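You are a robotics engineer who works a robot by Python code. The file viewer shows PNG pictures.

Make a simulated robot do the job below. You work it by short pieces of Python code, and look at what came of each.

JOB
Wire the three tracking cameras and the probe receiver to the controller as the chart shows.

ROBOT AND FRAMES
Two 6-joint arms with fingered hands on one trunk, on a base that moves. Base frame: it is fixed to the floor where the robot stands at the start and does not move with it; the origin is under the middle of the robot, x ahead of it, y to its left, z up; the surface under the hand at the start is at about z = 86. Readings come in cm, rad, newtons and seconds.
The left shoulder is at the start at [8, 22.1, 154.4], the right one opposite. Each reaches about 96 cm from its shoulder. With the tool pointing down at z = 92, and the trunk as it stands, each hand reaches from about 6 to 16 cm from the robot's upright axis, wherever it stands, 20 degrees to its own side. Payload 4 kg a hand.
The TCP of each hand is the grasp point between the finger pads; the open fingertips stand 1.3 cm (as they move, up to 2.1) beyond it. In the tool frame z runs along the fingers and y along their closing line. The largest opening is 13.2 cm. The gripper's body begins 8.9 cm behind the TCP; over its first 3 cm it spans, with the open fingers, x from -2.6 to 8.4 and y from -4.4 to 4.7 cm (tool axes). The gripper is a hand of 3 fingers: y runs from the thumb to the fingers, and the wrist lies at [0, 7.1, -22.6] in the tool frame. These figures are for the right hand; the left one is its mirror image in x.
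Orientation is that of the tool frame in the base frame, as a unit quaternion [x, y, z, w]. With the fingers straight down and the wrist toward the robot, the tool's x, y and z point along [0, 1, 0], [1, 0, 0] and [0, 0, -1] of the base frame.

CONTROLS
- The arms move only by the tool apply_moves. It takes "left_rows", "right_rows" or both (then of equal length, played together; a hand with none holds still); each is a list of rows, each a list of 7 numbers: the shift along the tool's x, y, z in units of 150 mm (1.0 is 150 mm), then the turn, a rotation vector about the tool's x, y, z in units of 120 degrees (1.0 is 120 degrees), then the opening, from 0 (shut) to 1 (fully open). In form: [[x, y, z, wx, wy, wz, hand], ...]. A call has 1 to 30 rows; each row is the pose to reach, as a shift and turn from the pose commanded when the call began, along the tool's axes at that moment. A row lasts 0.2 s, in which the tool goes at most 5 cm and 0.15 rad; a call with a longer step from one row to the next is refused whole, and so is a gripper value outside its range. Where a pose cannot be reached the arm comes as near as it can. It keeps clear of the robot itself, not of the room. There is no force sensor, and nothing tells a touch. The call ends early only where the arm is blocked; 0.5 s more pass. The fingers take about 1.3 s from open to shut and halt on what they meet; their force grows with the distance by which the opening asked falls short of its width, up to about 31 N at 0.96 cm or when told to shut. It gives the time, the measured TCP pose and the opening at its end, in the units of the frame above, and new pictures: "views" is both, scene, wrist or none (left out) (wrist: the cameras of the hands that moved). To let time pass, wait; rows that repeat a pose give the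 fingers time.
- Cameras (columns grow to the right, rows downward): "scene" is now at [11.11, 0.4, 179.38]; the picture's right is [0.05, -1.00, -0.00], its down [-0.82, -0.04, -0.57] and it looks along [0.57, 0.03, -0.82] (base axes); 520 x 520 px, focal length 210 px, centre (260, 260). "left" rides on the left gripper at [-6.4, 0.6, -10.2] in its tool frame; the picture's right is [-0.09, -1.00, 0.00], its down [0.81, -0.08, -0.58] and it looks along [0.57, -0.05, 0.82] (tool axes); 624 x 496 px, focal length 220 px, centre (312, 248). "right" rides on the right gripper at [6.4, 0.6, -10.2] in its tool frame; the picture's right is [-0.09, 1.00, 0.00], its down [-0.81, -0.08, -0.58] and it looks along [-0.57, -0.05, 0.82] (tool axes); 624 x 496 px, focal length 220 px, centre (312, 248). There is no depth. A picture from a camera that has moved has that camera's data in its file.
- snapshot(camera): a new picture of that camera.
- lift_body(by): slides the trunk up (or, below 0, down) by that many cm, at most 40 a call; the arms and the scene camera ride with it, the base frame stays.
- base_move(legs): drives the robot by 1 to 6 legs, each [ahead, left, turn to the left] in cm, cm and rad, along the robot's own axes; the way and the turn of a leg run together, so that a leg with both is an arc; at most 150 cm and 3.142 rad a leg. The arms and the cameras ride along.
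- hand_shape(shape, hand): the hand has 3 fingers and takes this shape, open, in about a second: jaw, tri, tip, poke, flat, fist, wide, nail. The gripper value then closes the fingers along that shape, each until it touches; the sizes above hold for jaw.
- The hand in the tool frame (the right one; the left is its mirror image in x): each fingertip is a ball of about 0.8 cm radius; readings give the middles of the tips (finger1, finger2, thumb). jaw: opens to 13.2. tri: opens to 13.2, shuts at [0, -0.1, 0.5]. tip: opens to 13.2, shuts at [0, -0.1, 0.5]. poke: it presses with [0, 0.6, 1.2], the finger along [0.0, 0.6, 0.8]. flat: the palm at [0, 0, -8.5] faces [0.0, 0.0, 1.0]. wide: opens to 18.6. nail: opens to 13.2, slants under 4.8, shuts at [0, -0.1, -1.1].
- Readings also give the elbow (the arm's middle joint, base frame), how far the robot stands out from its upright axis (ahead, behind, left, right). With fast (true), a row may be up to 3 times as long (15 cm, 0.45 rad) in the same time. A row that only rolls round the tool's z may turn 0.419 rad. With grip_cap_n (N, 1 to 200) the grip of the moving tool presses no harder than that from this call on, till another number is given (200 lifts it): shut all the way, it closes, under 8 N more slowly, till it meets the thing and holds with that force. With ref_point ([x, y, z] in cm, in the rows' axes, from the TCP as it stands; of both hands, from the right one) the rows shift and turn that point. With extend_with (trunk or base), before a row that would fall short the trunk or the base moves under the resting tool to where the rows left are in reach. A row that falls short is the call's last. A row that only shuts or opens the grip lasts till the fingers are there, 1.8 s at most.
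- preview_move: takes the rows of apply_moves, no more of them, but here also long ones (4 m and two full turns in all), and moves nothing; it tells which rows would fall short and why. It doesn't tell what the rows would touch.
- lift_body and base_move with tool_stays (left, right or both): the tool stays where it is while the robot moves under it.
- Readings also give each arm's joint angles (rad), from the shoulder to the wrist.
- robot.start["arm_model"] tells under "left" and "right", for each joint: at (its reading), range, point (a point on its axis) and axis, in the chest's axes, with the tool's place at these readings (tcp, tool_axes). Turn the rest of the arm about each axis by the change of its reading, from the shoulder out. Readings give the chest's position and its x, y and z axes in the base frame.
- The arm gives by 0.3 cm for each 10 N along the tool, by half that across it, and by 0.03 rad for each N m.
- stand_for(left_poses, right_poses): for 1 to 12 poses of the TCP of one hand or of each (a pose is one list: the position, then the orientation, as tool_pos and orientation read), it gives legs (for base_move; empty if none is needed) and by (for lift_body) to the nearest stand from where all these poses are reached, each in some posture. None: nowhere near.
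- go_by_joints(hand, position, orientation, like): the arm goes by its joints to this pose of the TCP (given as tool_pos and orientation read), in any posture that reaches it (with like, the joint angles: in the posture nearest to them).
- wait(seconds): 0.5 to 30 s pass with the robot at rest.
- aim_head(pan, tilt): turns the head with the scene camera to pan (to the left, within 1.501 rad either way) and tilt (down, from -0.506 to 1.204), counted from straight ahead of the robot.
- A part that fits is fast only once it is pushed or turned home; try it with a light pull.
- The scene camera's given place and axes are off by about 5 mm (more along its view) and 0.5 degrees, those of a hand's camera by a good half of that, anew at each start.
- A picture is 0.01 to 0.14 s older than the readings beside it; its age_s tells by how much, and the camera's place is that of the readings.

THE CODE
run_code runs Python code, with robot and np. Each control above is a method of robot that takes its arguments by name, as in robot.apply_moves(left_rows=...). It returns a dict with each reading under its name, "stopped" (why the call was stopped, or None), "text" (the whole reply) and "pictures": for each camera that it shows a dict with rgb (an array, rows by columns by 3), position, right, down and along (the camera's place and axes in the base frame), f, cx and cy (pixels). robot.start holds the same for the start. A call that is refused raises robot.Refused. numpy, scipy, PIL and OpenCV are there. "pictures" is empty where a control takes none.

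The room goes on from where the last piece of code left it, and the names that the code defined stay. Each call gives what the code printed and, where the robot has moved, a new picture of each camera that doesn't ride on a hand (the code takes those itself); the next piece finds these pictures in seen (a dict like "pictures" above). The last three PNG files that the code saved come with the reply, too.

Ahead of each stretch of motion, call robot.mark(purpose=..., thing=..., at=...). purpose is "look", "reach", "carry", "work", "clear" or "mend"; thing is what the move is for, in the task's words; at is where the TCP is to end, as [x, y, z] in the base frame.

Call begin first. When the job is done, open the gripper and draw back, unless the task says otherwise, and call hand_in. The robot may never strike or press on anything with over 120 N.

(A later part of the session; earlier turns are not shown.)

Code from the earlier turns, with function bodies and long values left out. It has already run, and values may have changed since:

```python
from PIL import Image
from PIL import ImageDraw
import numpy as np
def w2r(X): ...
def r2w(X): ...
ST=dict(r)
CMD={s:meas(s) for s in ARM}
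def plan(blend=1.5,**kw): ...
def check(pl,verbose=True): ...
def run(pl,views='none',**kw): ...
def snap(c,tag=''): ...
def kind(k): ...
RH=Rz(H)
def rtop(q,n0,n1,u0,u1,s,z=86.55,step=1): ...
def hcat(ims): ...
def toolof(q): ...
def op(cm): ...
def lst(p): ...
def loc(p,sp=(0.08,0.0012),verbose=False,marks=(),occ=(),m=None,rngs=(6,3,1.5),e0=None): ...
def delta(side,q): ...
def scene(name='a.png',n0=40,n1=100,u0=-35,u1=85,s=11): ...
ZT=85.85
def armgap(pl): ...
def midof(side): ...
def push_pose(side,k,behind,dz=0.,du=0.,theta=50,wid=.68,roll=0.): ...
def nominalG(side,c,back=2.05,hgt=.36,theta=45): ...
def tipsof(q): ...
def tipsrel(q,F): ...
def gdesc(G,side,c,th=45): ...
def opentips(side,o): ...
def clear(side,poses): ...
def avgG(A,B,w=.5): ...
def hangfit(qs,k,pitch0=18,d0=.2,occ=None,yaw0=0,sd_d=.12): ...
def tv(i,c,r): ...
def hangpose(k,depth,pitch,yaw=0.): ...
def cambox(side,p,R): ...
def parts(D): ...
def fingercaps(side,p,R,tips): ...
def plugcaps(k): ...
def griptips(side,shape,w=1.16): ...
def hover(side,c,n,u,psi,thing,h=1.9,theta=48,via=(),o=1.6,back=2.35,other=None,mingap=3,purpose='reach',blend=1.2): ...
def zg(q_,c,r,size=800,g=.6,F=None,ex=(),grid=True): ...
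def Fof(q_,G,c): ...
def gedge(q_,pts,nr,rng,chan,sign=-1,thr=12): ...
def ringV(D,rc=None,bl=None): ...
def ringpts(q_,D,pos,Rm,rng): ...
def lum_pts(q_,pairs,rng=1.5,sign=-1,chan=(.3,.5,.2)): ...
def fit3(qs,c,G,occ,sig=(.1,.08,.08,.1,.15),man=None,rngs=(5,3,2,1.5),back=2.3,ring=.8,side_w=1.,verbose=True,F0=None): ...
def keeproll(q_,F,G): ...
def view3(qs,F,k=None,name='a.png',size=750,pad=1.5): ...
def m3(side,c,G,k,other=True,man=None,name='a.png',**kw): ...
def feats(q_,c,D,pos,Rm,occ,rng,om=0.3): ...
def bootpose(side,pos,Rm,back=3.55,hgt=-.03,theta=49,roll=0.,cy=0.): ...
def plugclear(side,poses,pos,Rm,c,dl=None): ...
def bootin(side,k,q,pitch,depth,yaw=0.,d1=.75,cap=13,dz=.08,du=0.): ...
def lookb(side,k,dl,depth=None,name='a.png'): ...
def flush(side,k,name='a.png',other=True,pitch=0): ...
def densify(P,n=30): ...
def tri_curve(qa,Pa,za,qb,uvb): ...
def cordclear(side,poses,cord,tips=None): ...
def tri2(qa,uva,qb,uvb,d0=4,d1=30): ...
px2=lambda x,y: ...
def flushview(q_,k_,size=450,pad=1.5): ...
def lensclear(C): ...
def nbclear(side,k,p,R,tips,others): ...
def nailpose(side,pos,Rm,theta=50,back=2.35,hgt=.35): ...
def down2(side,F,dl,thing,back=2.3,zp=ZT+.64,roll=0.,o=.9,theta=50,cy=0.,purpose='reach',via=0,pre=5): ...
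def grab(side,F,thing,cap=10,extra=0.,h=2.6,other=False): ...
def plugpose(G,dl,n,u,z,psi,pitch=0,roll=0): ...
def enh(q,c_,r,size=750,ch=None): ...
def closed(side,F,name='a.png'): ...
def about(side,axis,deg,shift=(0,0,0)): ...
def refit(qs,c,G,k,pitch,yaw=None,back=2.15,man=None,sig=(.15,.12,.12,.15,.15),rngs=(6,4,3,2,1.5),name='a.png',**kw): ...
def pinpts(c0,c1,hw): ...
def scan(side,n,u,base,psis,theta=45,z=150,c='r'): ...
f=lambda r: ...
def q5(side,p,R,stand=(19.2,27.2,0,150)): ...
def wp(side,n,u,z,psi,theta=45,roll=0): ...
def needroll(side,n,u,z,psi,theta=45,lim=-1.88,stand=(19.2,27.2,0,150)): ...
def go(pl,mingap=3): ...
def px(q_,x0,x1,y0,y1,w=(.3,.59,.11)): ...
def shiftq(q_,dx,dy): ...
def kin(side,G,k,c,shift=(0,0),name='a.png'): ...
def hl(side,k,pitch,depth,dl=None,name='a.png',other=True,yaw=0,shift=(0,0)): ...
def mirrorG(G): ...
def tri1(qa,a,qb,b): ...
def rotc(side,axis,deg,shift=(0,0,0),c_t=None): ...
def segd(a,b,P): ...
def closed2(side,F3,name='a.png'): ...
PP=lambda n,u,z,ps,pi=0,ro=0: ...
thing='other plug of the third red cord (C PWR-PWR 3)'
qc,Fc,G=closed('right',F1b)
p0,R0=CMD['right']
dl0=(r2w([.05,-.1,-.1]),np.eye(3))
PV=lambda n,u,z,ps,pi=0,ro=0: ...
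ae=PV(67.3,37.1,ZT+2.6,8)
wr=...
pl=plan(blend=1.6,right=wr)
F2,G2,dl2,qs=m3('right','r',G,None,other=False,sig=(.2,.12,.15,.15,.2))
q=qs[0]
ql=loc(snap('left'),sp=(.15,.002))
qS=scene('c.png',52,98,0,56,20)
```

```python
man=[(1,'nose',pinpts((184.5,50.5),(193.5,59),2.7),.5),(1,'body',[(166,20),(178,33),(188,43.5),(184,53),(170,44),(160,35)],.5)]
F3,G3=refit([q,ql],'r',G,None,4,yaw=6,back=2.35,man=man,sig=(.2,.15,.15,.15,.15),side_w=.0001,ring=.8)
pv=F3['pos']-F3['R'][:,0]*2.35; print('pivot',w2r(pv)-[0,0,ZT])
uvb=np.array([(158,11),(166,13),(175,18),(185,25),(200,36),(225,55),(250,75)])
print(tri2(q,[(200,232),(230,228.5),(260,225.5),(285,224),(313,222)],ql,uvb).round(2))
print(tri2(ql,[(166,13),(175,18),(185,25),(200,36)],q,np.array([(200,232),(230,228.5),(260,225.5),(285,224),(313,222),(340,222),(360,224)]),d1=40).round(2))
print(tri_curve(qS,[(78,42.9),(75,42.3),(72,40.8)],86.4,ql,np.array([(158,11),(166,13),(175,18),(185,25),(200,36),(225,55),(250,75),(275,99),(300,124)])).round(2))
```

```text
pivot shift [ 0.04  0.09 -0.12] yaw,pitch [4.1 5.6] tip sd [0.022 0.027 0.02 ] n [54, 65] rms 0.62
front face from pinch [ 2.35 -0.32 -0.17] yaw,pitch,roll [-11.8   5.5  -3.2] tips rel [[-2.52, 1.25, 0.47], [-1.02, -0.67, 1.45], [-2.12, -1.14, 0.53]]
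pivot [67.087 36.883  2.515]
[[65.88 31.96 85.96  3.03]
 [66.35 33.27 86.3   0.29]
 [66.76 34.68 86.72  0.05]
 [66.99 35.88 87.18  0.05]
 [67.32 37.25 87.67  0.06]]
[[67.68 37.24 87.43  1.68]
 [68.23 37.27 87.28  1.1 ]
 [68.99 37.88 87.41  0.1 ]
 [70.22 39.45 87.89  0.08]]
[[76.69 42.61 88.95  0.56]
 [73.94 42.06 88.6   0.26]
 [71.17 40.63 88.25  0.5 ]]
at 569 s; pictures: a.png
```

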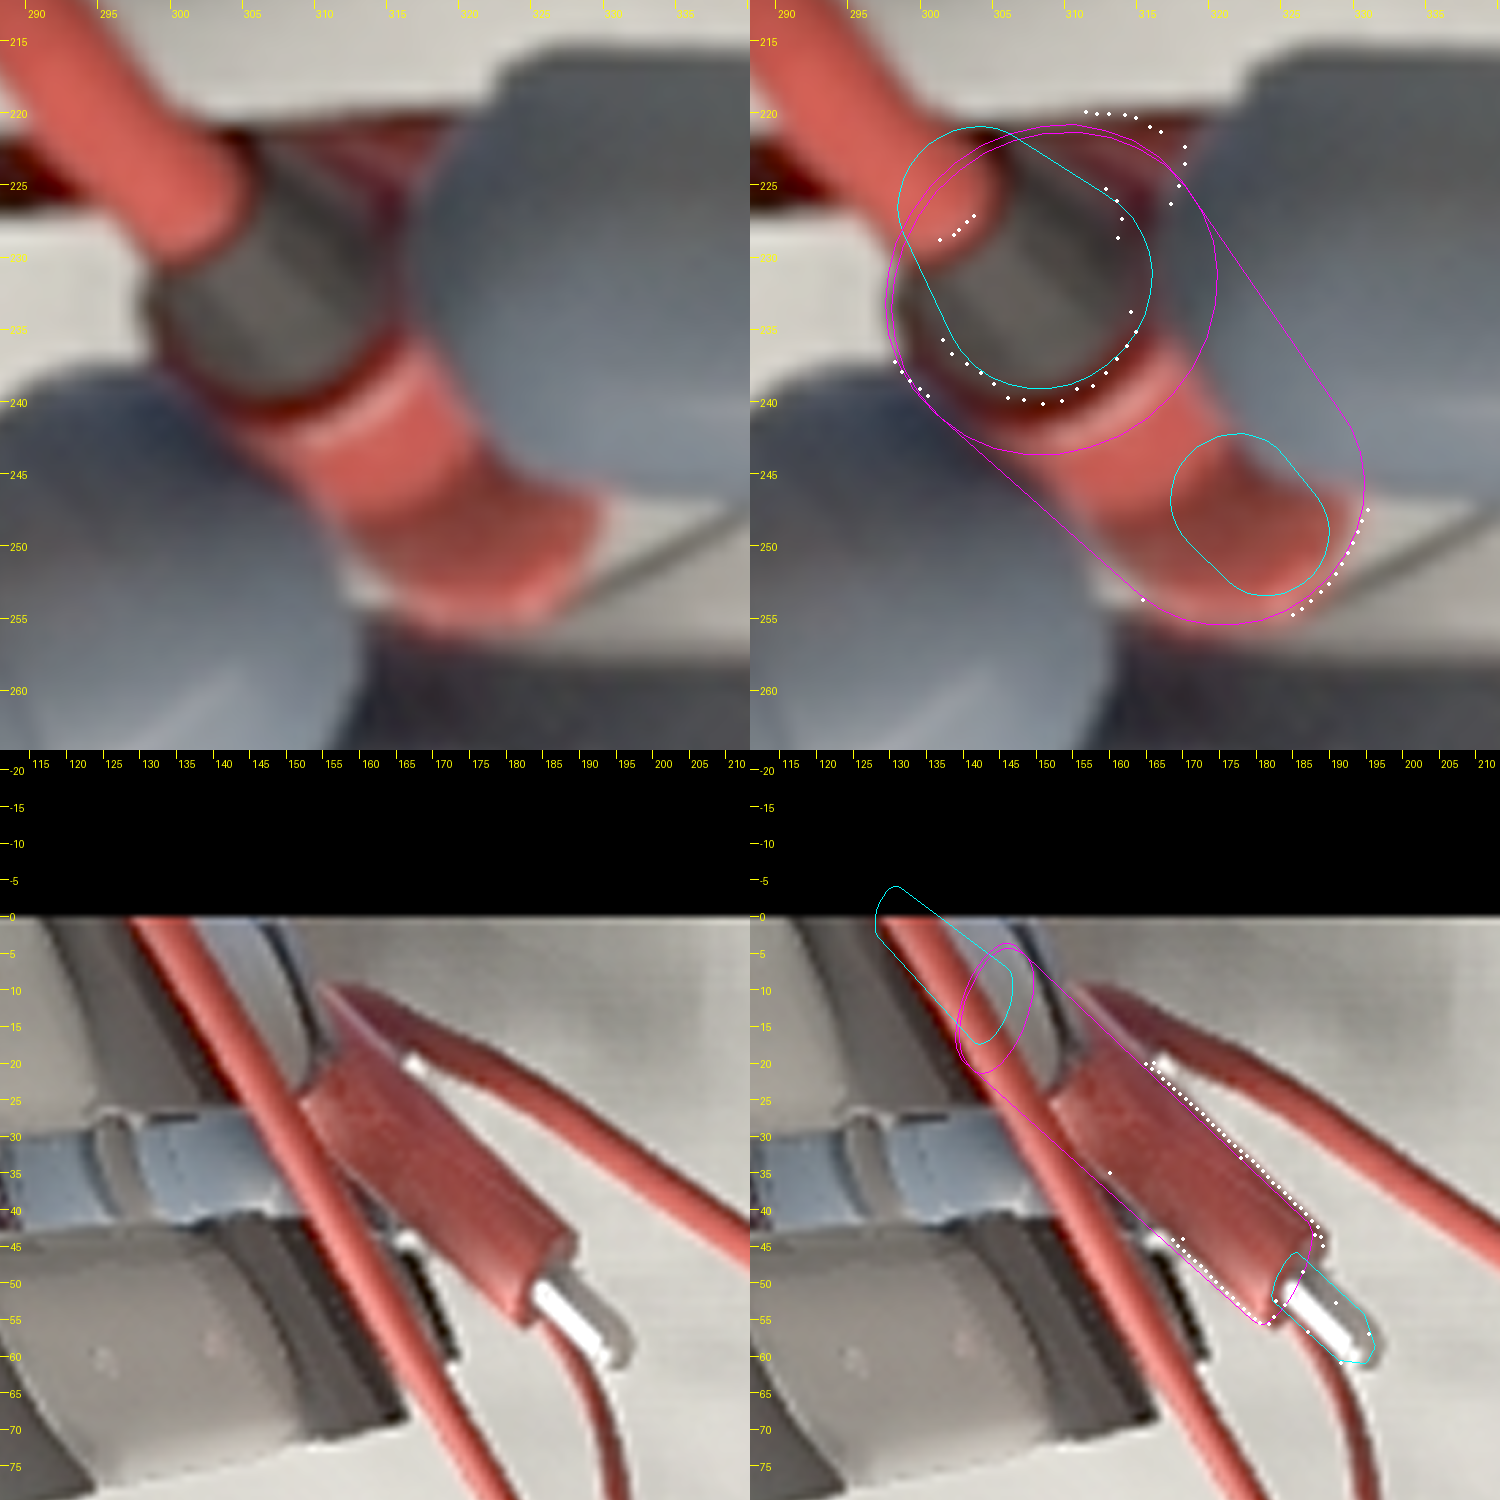

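```python
p1,R1=rotc('right',[0,0,1],13,r2w([.05,0,-1.42]))
robot.mark(purpose='reach',thing=thing+': deeper grip',at=lst(p1))
run(plan(blend=.5,right=[(p1,R1,0.,.55)]),grip_cap_n=6)
q=loc(snap('right'),sp=(.15,.002)); ql=loc(snap('left'),sp=(.15,.002)); F4=Fof(q,G3,'r'); F4['E']=[np.zeros((0,2))]*2
print('pivot',w2r(F4['pos']-F4['R'][:,0]*2.35)-[0,0,ZT],w2r(delta('right',q)[0]).round(2),ST['right_fingertips']); view3([q,ql],F4,pad=2.2)
hcat([zg(q,(290,225),110,800),rtop(q,60,76,28,44,50,z=86.07,step=1)]).save('b.png')
```

```text
right t 570.3 rig [68.22 37.02 87.14] err [-0.08 -0.31 -0.08] rot [-0.15  0.07 -0.12] open 0.01
pivot [67.229 36.995  1.158] [-0.1  -0.35 -0.  ] [[1.21, 1.27, -1.03], [-1.16, 0.14, -1.13], [0.01, -0.77, -1.29]]
at 570 s; pictures: scene, a.png, b.png
```

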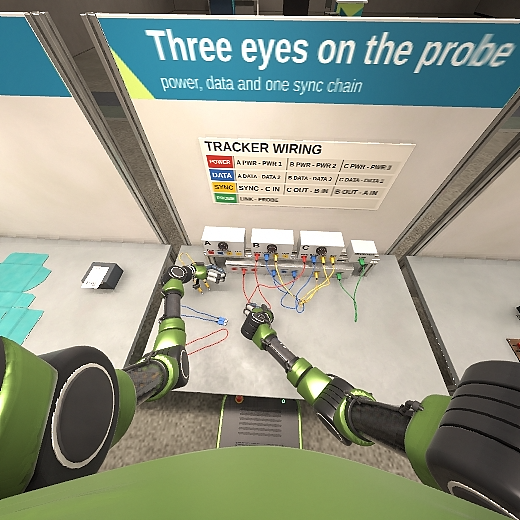

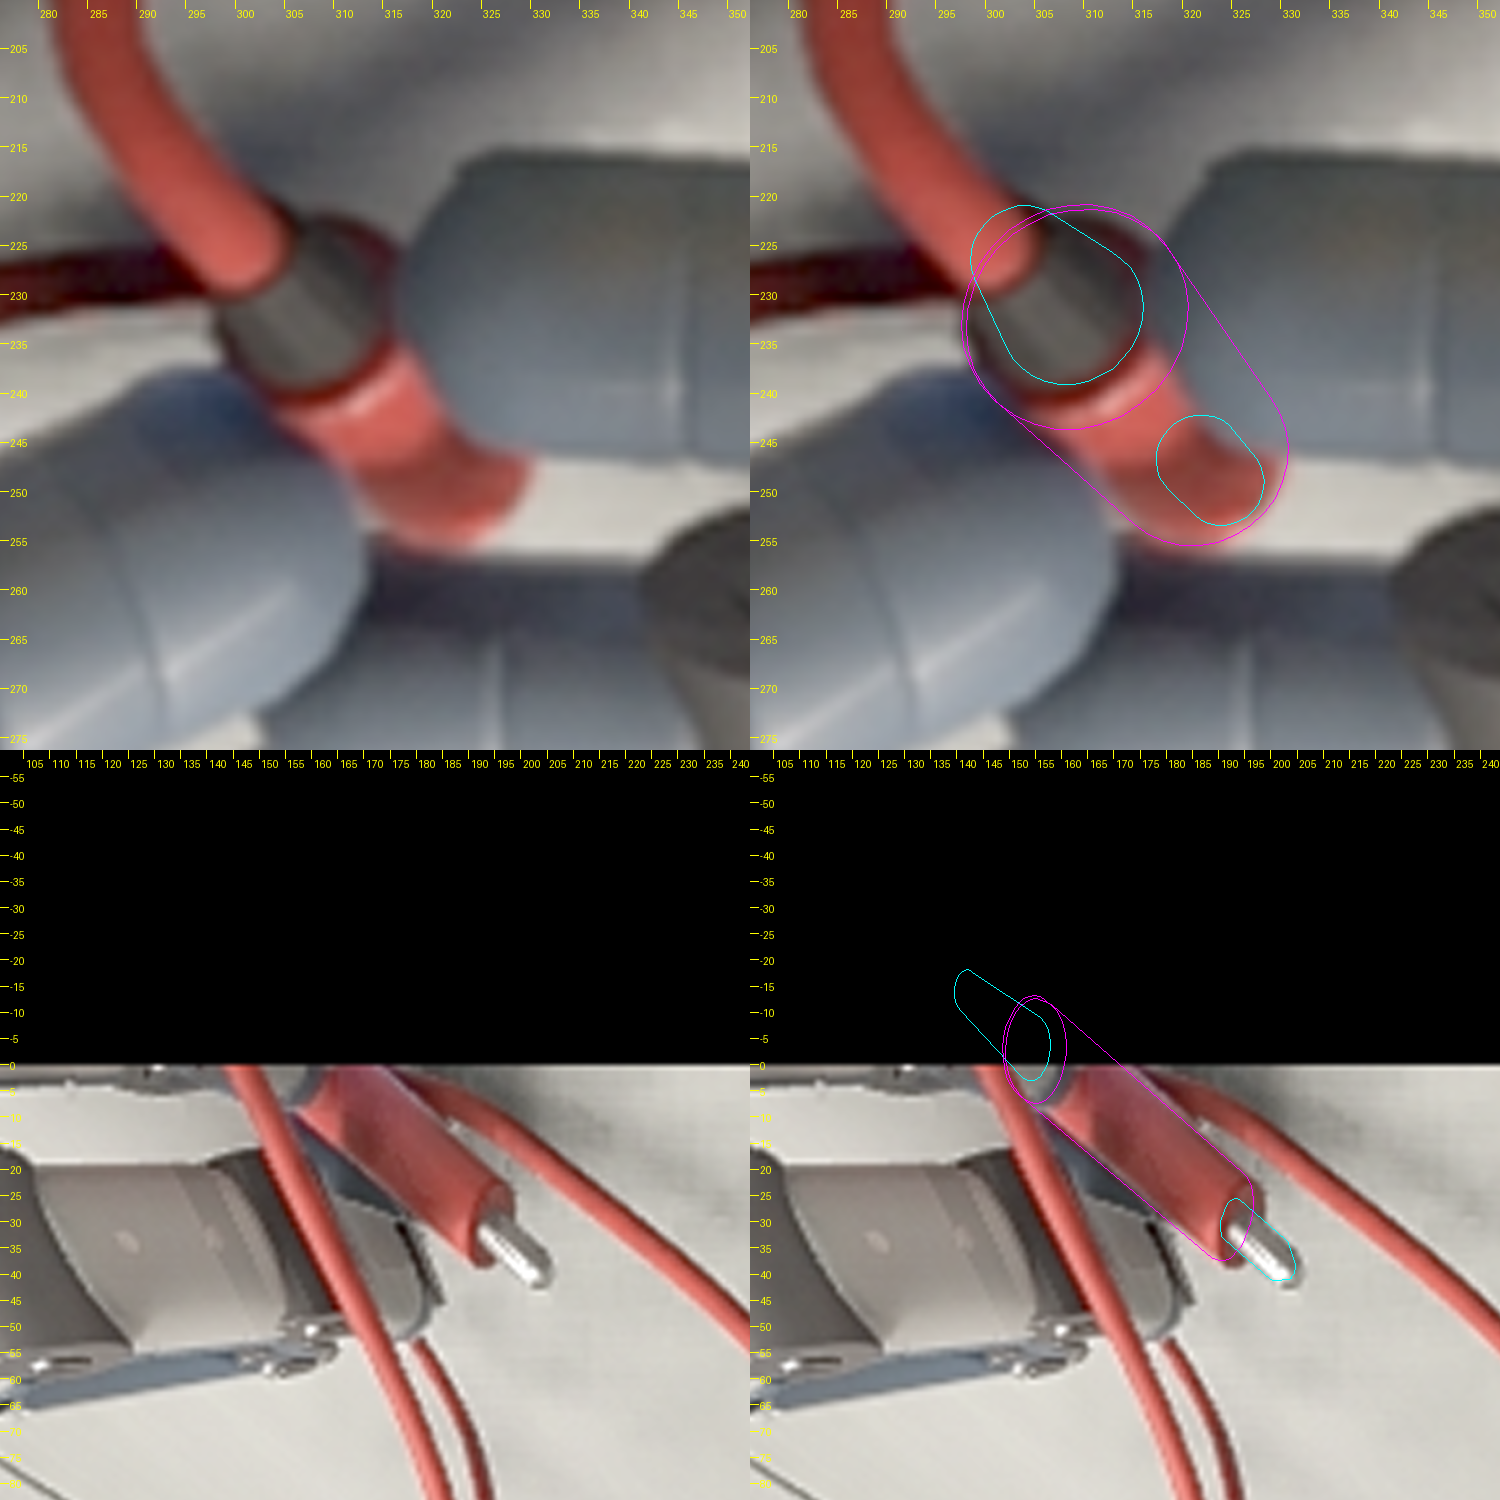

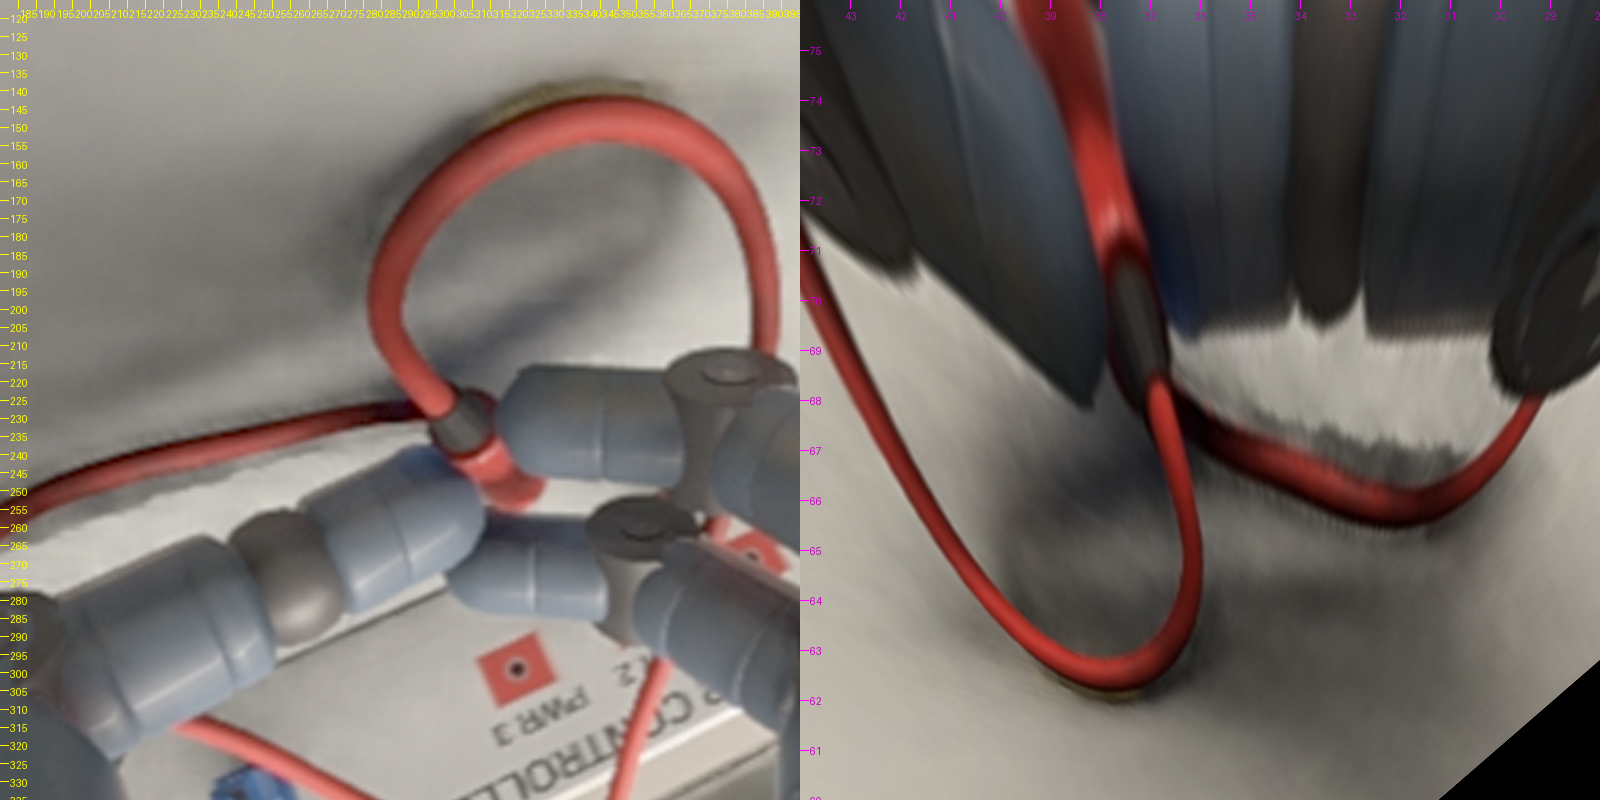

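```python
p0,R0=CMD['right']; ax=F4['R'][:,0].copy(); ax[2]=0; p1=p0+ax*.85+[0,0,-.08]
robot.mark(purpose='reach',thing=thing+': deeper grip',at=lst(p1))
run({'right':[((p0+p1)/2,R0,0.),(p1,R0,0.)]})
q=loc(snap('right'),sp=(.15,.002)); ql=loc(snap('left'),sp=(.15,.002)); F4=Fof(q,G3,'r'); F4['E']=[np.zeros((0,2))]*2
print('pivot',w2r(F4['pos']-F4['R'][:,0]*2.35)-[0,0,ZT],w2r(delta('right',q)[0]).round(2),ST['right_fingertips'])
hcat([zg(q,(290,225),70,800),rtop(q,60,76,28,44,50,z=86.1,step=1)]).save('b.png')
zg(ql,(190,30),50,700).save('a.png')
```

```text
right t 571.1 rig [69.02 37.31 87.13] err [-0.09 -0.27 -0.01] rot [0.01 0.17 0.09] open 0.01
pivot [68.098 37.279  1.087] [-0.04 -0.31  0.01] [[1.21, 1.27, -1.03], [-1.16, 0.14, -1.13], [0.01, -0.77, -1.29]]
at 571 s; pictures: scene, b.png, a.png
```

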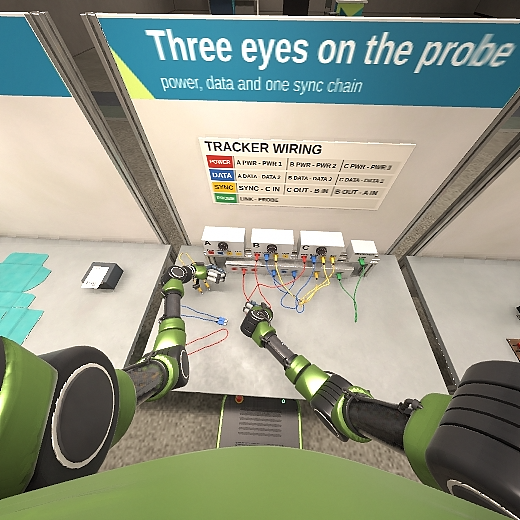

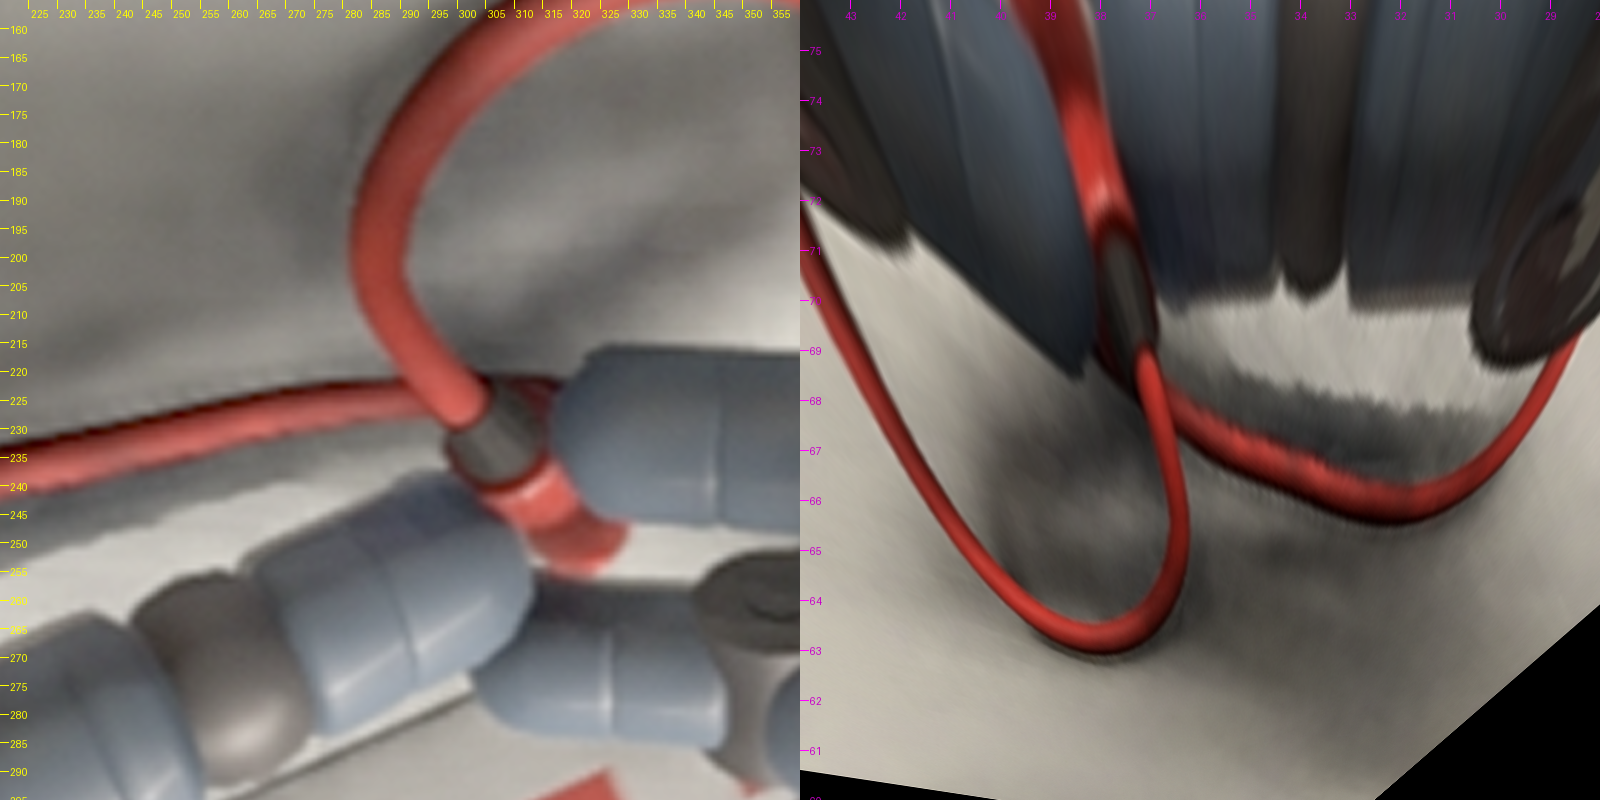

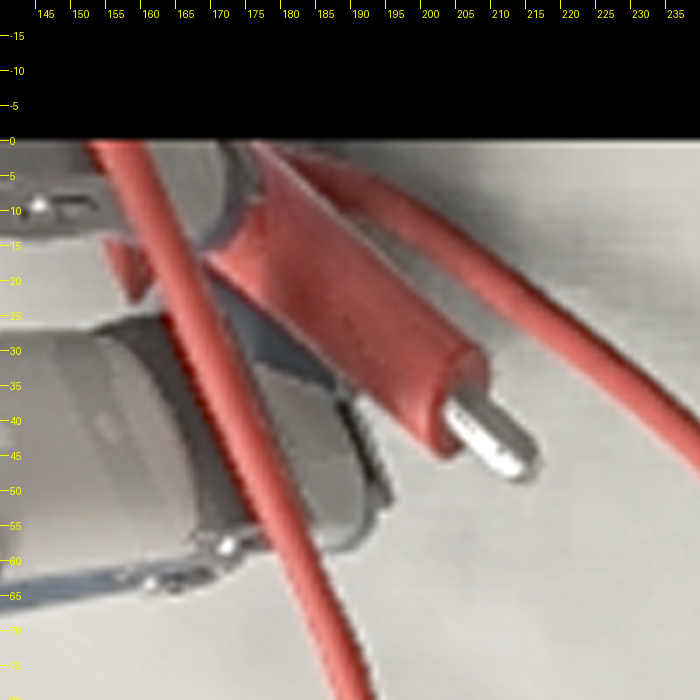

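```python
p0,R0=CMD['right']; p1=p0+ax*.35; p2=p1-[0,0,.72]
robot.mark(purpose='reach',thing=thing+': deeper grip',at=lst(p2))
run({'right':[(p1,R0,0.),(p1-[0,0,.1],R0,0.),(p1-[0,0,.3],R0,0.),(p1-[0,0,.5],R0,0.),(p2,R0,0.),(p2,R0,0.)]},grip_cap_n=2)
q=loc(snap('right'),sp=(.15,.002)); ql=loc(snap('left'),sp=(.15,.002))
F5,G5=refit([q,ql],'r',G3,None,0,back=2.35,sig=(.15,.15,.35,.12,.2),rngs=(9,6,4,3,2,1.5))
print('pivot',w2r(F5['pos']-F5['R'][:,0]*2.35)-[0,0,ZT],w2r(delta('right',q)[0]).round(2),ST['right_fingertips'])
```

```text
right t 572.4 rig [69.38 37.62 86.71] err [-0.06 -0.07  0.29] rot [0.15 0.04 0.1 ] open 0.01
pivot shift [0.15 0.1  0.14] yaw,pitch [15.9  9.5] tip sd [0.018 0.018 0.014] n [49, 43] rms 0.34
front face from pinch [ 2.5  -0.33  0.14] yaw,pitch,roll [-12.8   9.5  -3.1] tips rel [[-2.73, 1.24, 0.36], [-1.08, -0.69, 1.34], [-2.25, -1.18, 0.39]]
pivot [68.606 37.691  0.763] [-0.01 -0.1   0.26] [[1.26, 1.31, -1.03], [-1.21, 0.19, -1.2], [0.01, -0.77, -1.29]]
at 572 s; pictures: scene, a.png
```

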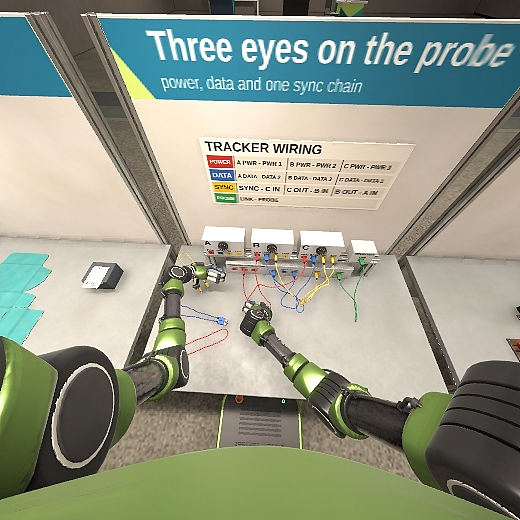

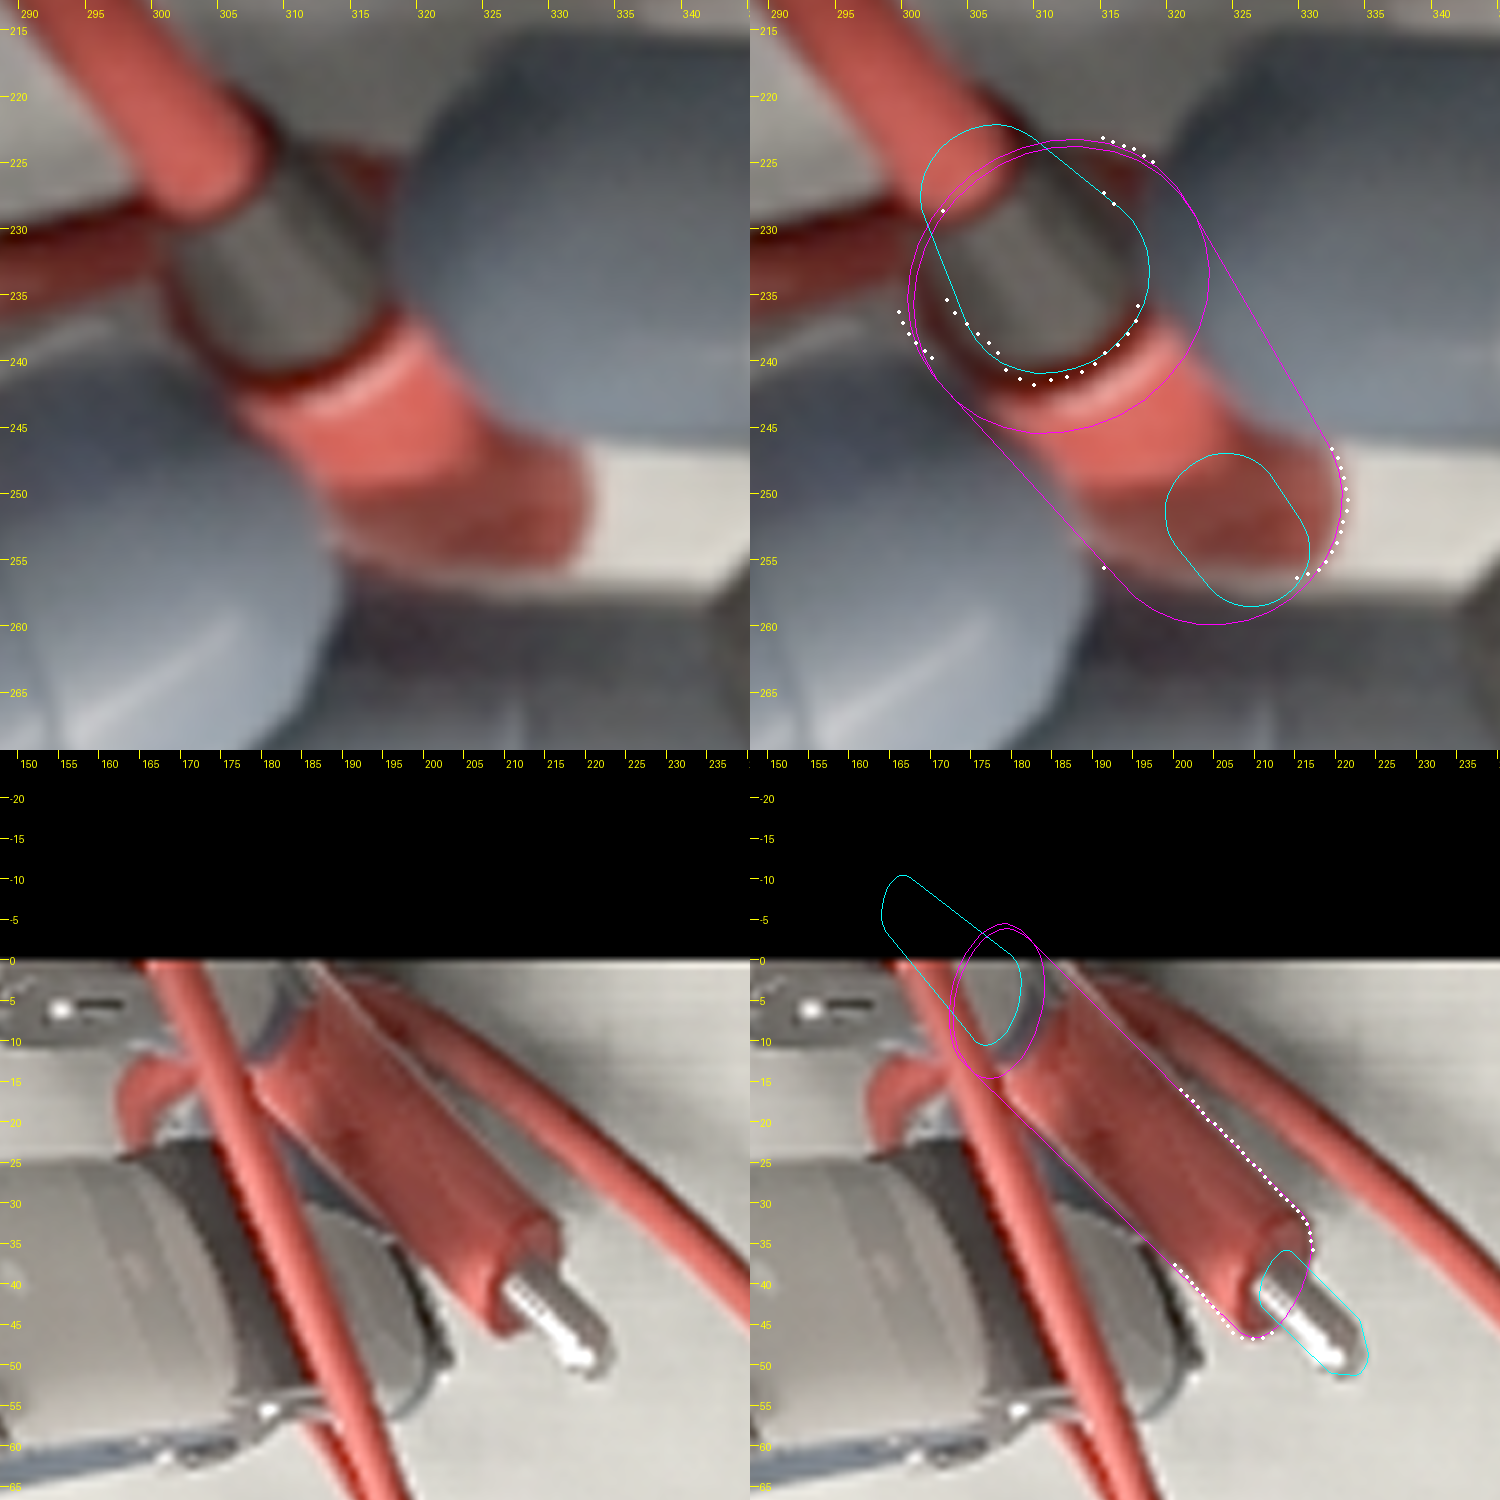

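```python
im=rtop(q,62,76,30,44,57,z=86.07,step=1); d=ImageDraw.Draw(im)
T=lambda X:((44-w2r(X)[1])*57,(76-w2r(X)[0])*57)
d.line([T(F5['pos']),T(F5['pos']-F5['R'][:,0]*2.9)],fill=(0,255,0),width=2)
tp,tR=toolof(q)
for t in tipsof(q): x,y=T(tp+tR@t); d.ellipse([x-6,y-6,x+6,y+6],outline=(255,255,0)); print((w2r(tp+tR@t)-[0,0,ZT]).round(2))
uvb=np.array([(188,1),(194,4),(200,7.5),(210,15),(225,29),(240,43),(260,63)])
def onz(q_,uv,z):
    r=q_['along']+q_['right']*(uv[0]-q_['cx'])/q_['f']+q_['down']*(uv[1]-q_['cy'])/q_['f']; return q_['position']+r*(z-q_['position'][2])/r[2]
for uv in uvb[:4]:
    X=onz(ql,uv,86.1); x,y=T(X); d.ellipse([x-4,y-4,x+4,y+4],fill=(0,255,255)); print(w2r(X).round(2))
hcat([zg(q,(290,225),70,800),im]).save('b.png')
```

```text
[67.85 38.77  1.06]
[69.78 37.31  2.29]
[68.96 36.56  1.17]
[68.61 38.23 86.1 ]
[69.02 38.55 86.1 ]
[69.43 38.81 86.1 ]
[70.13 39.06 86.1 ]
at 572 s; pictures: b.png
```

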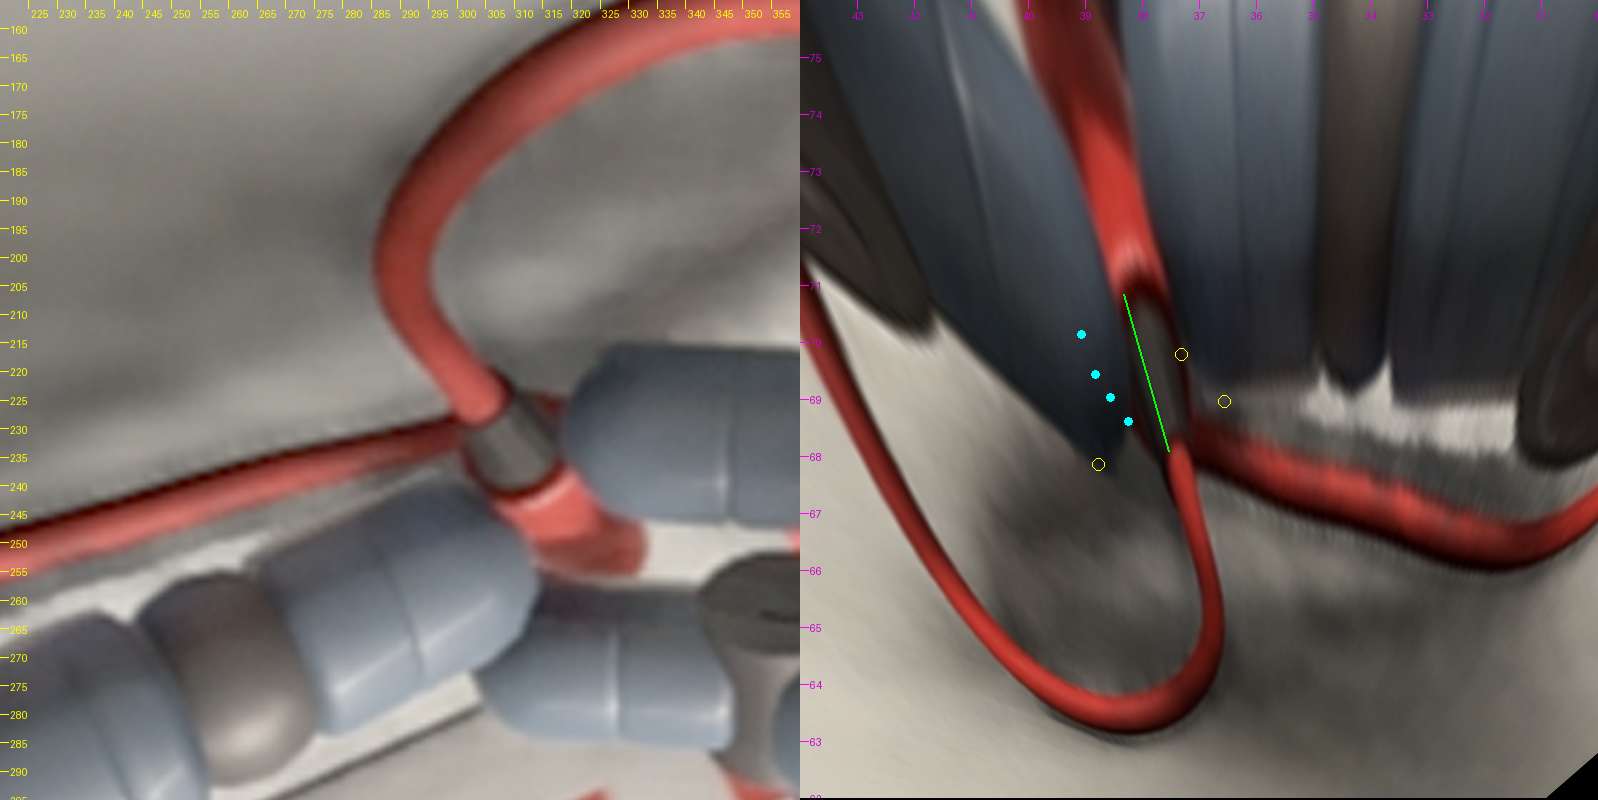

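```python
p0,R0=CMD['right']; p1=p0+[0,0,.06]+F5['R'][:,1]*.1
robot.mark(purpose='reach',thing=thing+': deeper grip',at=lst(p1))
run({'right':[(p1,R0,op(.75)),(p1,R0,op(.75))]},grip_cap_n=5)
q=loc(snap('right'),sp=(.15,.002)); ql=loc(snap('left'),sp=(.15,.002))
F6,G6=refit([q,ql],'r',G5,None,0,back=2.35,sig=(.2,.2,.35,.12,.2),rngs=(9,6,4,3,2,1.5))
print('pivot',w2r(F6['pos']-F6['R'][:,0]*2.35)-[0,0,ZT],w2r(delta('right',q)[0]).round(2),ST['right_fingertips'])
```

```text
right t 573.4 rig [69.46 37.71 86.61] err [ 0.04 -0.07  0.13] rot [0.01 0.17 0.09] open 0.9
pivot shift [1.28 0.08 0.01] yaw,pitch [17.8  2.8] tip sd [0.037 0.024 0.04 ] n [66, 13] rms 0.58
front face from pinch [ 3.7  -0.84 -0.1 ] yaw,pitch,roll [-11.4   2.9  -3.3] tips rel [[-4.0, 1.46, 0.44], [-2.2, 0.64, 1.97], [-3.68, -1.29, 0.32]]
pivot [69.866 37.819  0.725] [-0.   -0.15  0.15] [[1.2, 1.23, -1.12], [-1.3, 1.36, -1.16], [0.0, -1.22, -1.32]]
at 574 s; pictures: scene, a.png
```

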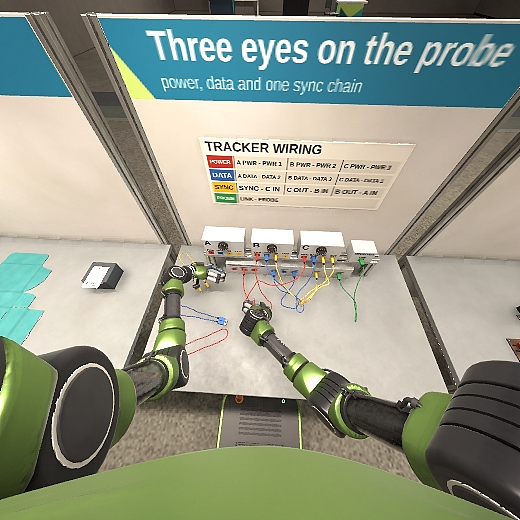

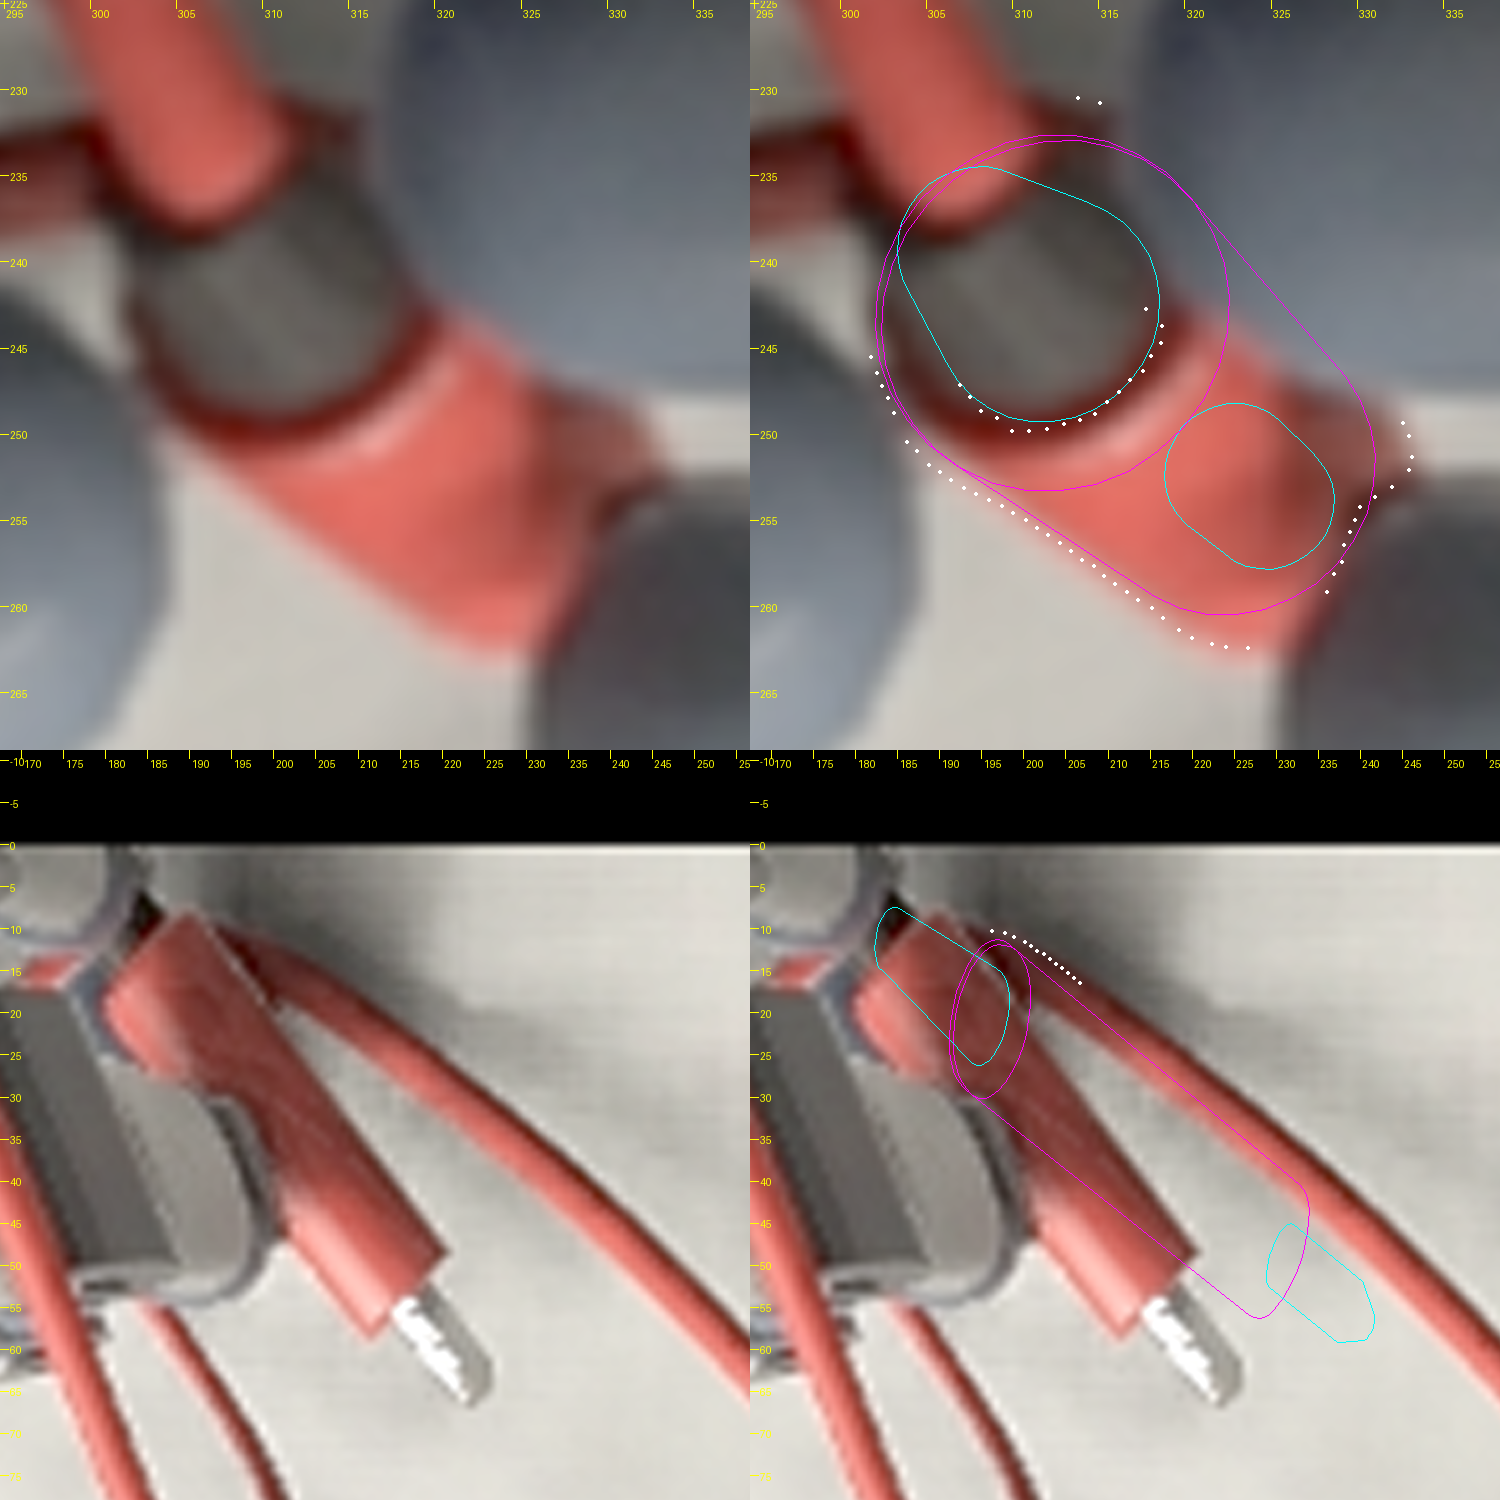

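```python
man=[(1,'nose',pinpts((216,54.5),(222.5,63.5),2.8),.5),(1,'body',[(190,8.5),(200,21),(210,34.5),(219.5,47),(217,52.5),(213,57),(208,54.5),(203,48),(181,21.5),(184,13.5)],.5),(0,'body',[(306,251.5),(311,255.5),(316,259),(320,261.7),(323,262.6),(333,251),(302,244)],.5)]
F6,G6=refit([q,ql],'r',G5,None,17,back=2.35,man=man,sig=(.5,.3,.5,.2,.25),side_w=.0001,rngs=(3,3,2,1.5))
print('pivot',w2r(F6['pos']-F6['R'][:,0]*2.35)-[0,0,ZT]); tp,tR=toolof(q); print([(w2r(tp+tR@t)-[0,0,ZT]).round(2) for t in tipsof(q)])
hcat([zg(q,(290,225),110,800),zg(ql,(190,50),70,800)]).save('b.png')
```

```text
pivot shift [0.69 0.08 0.37] yaw,pitch [29.1 21.9] tip sd [0.035 0.056 0.039] n [57, 82] rms 0.66
front face from pinch [ 3.07 -0.03  0.98] yaw,pitch,roll [ 1.  21.2 -6.8] tips rel [[-3.13, 1.48, 0.31], [-1.1, 0.34, 1.24], [-3.36, -1.28, 0.3]]
pivot [69.277 37.814  1.082]
[array([67.82, 38.7 ,  1.08]), array([69.72, 38.45,  2.7 ]), array([68.99, 36.18,  0.98])]
at 574 s; pictures: a.png, b.png
```

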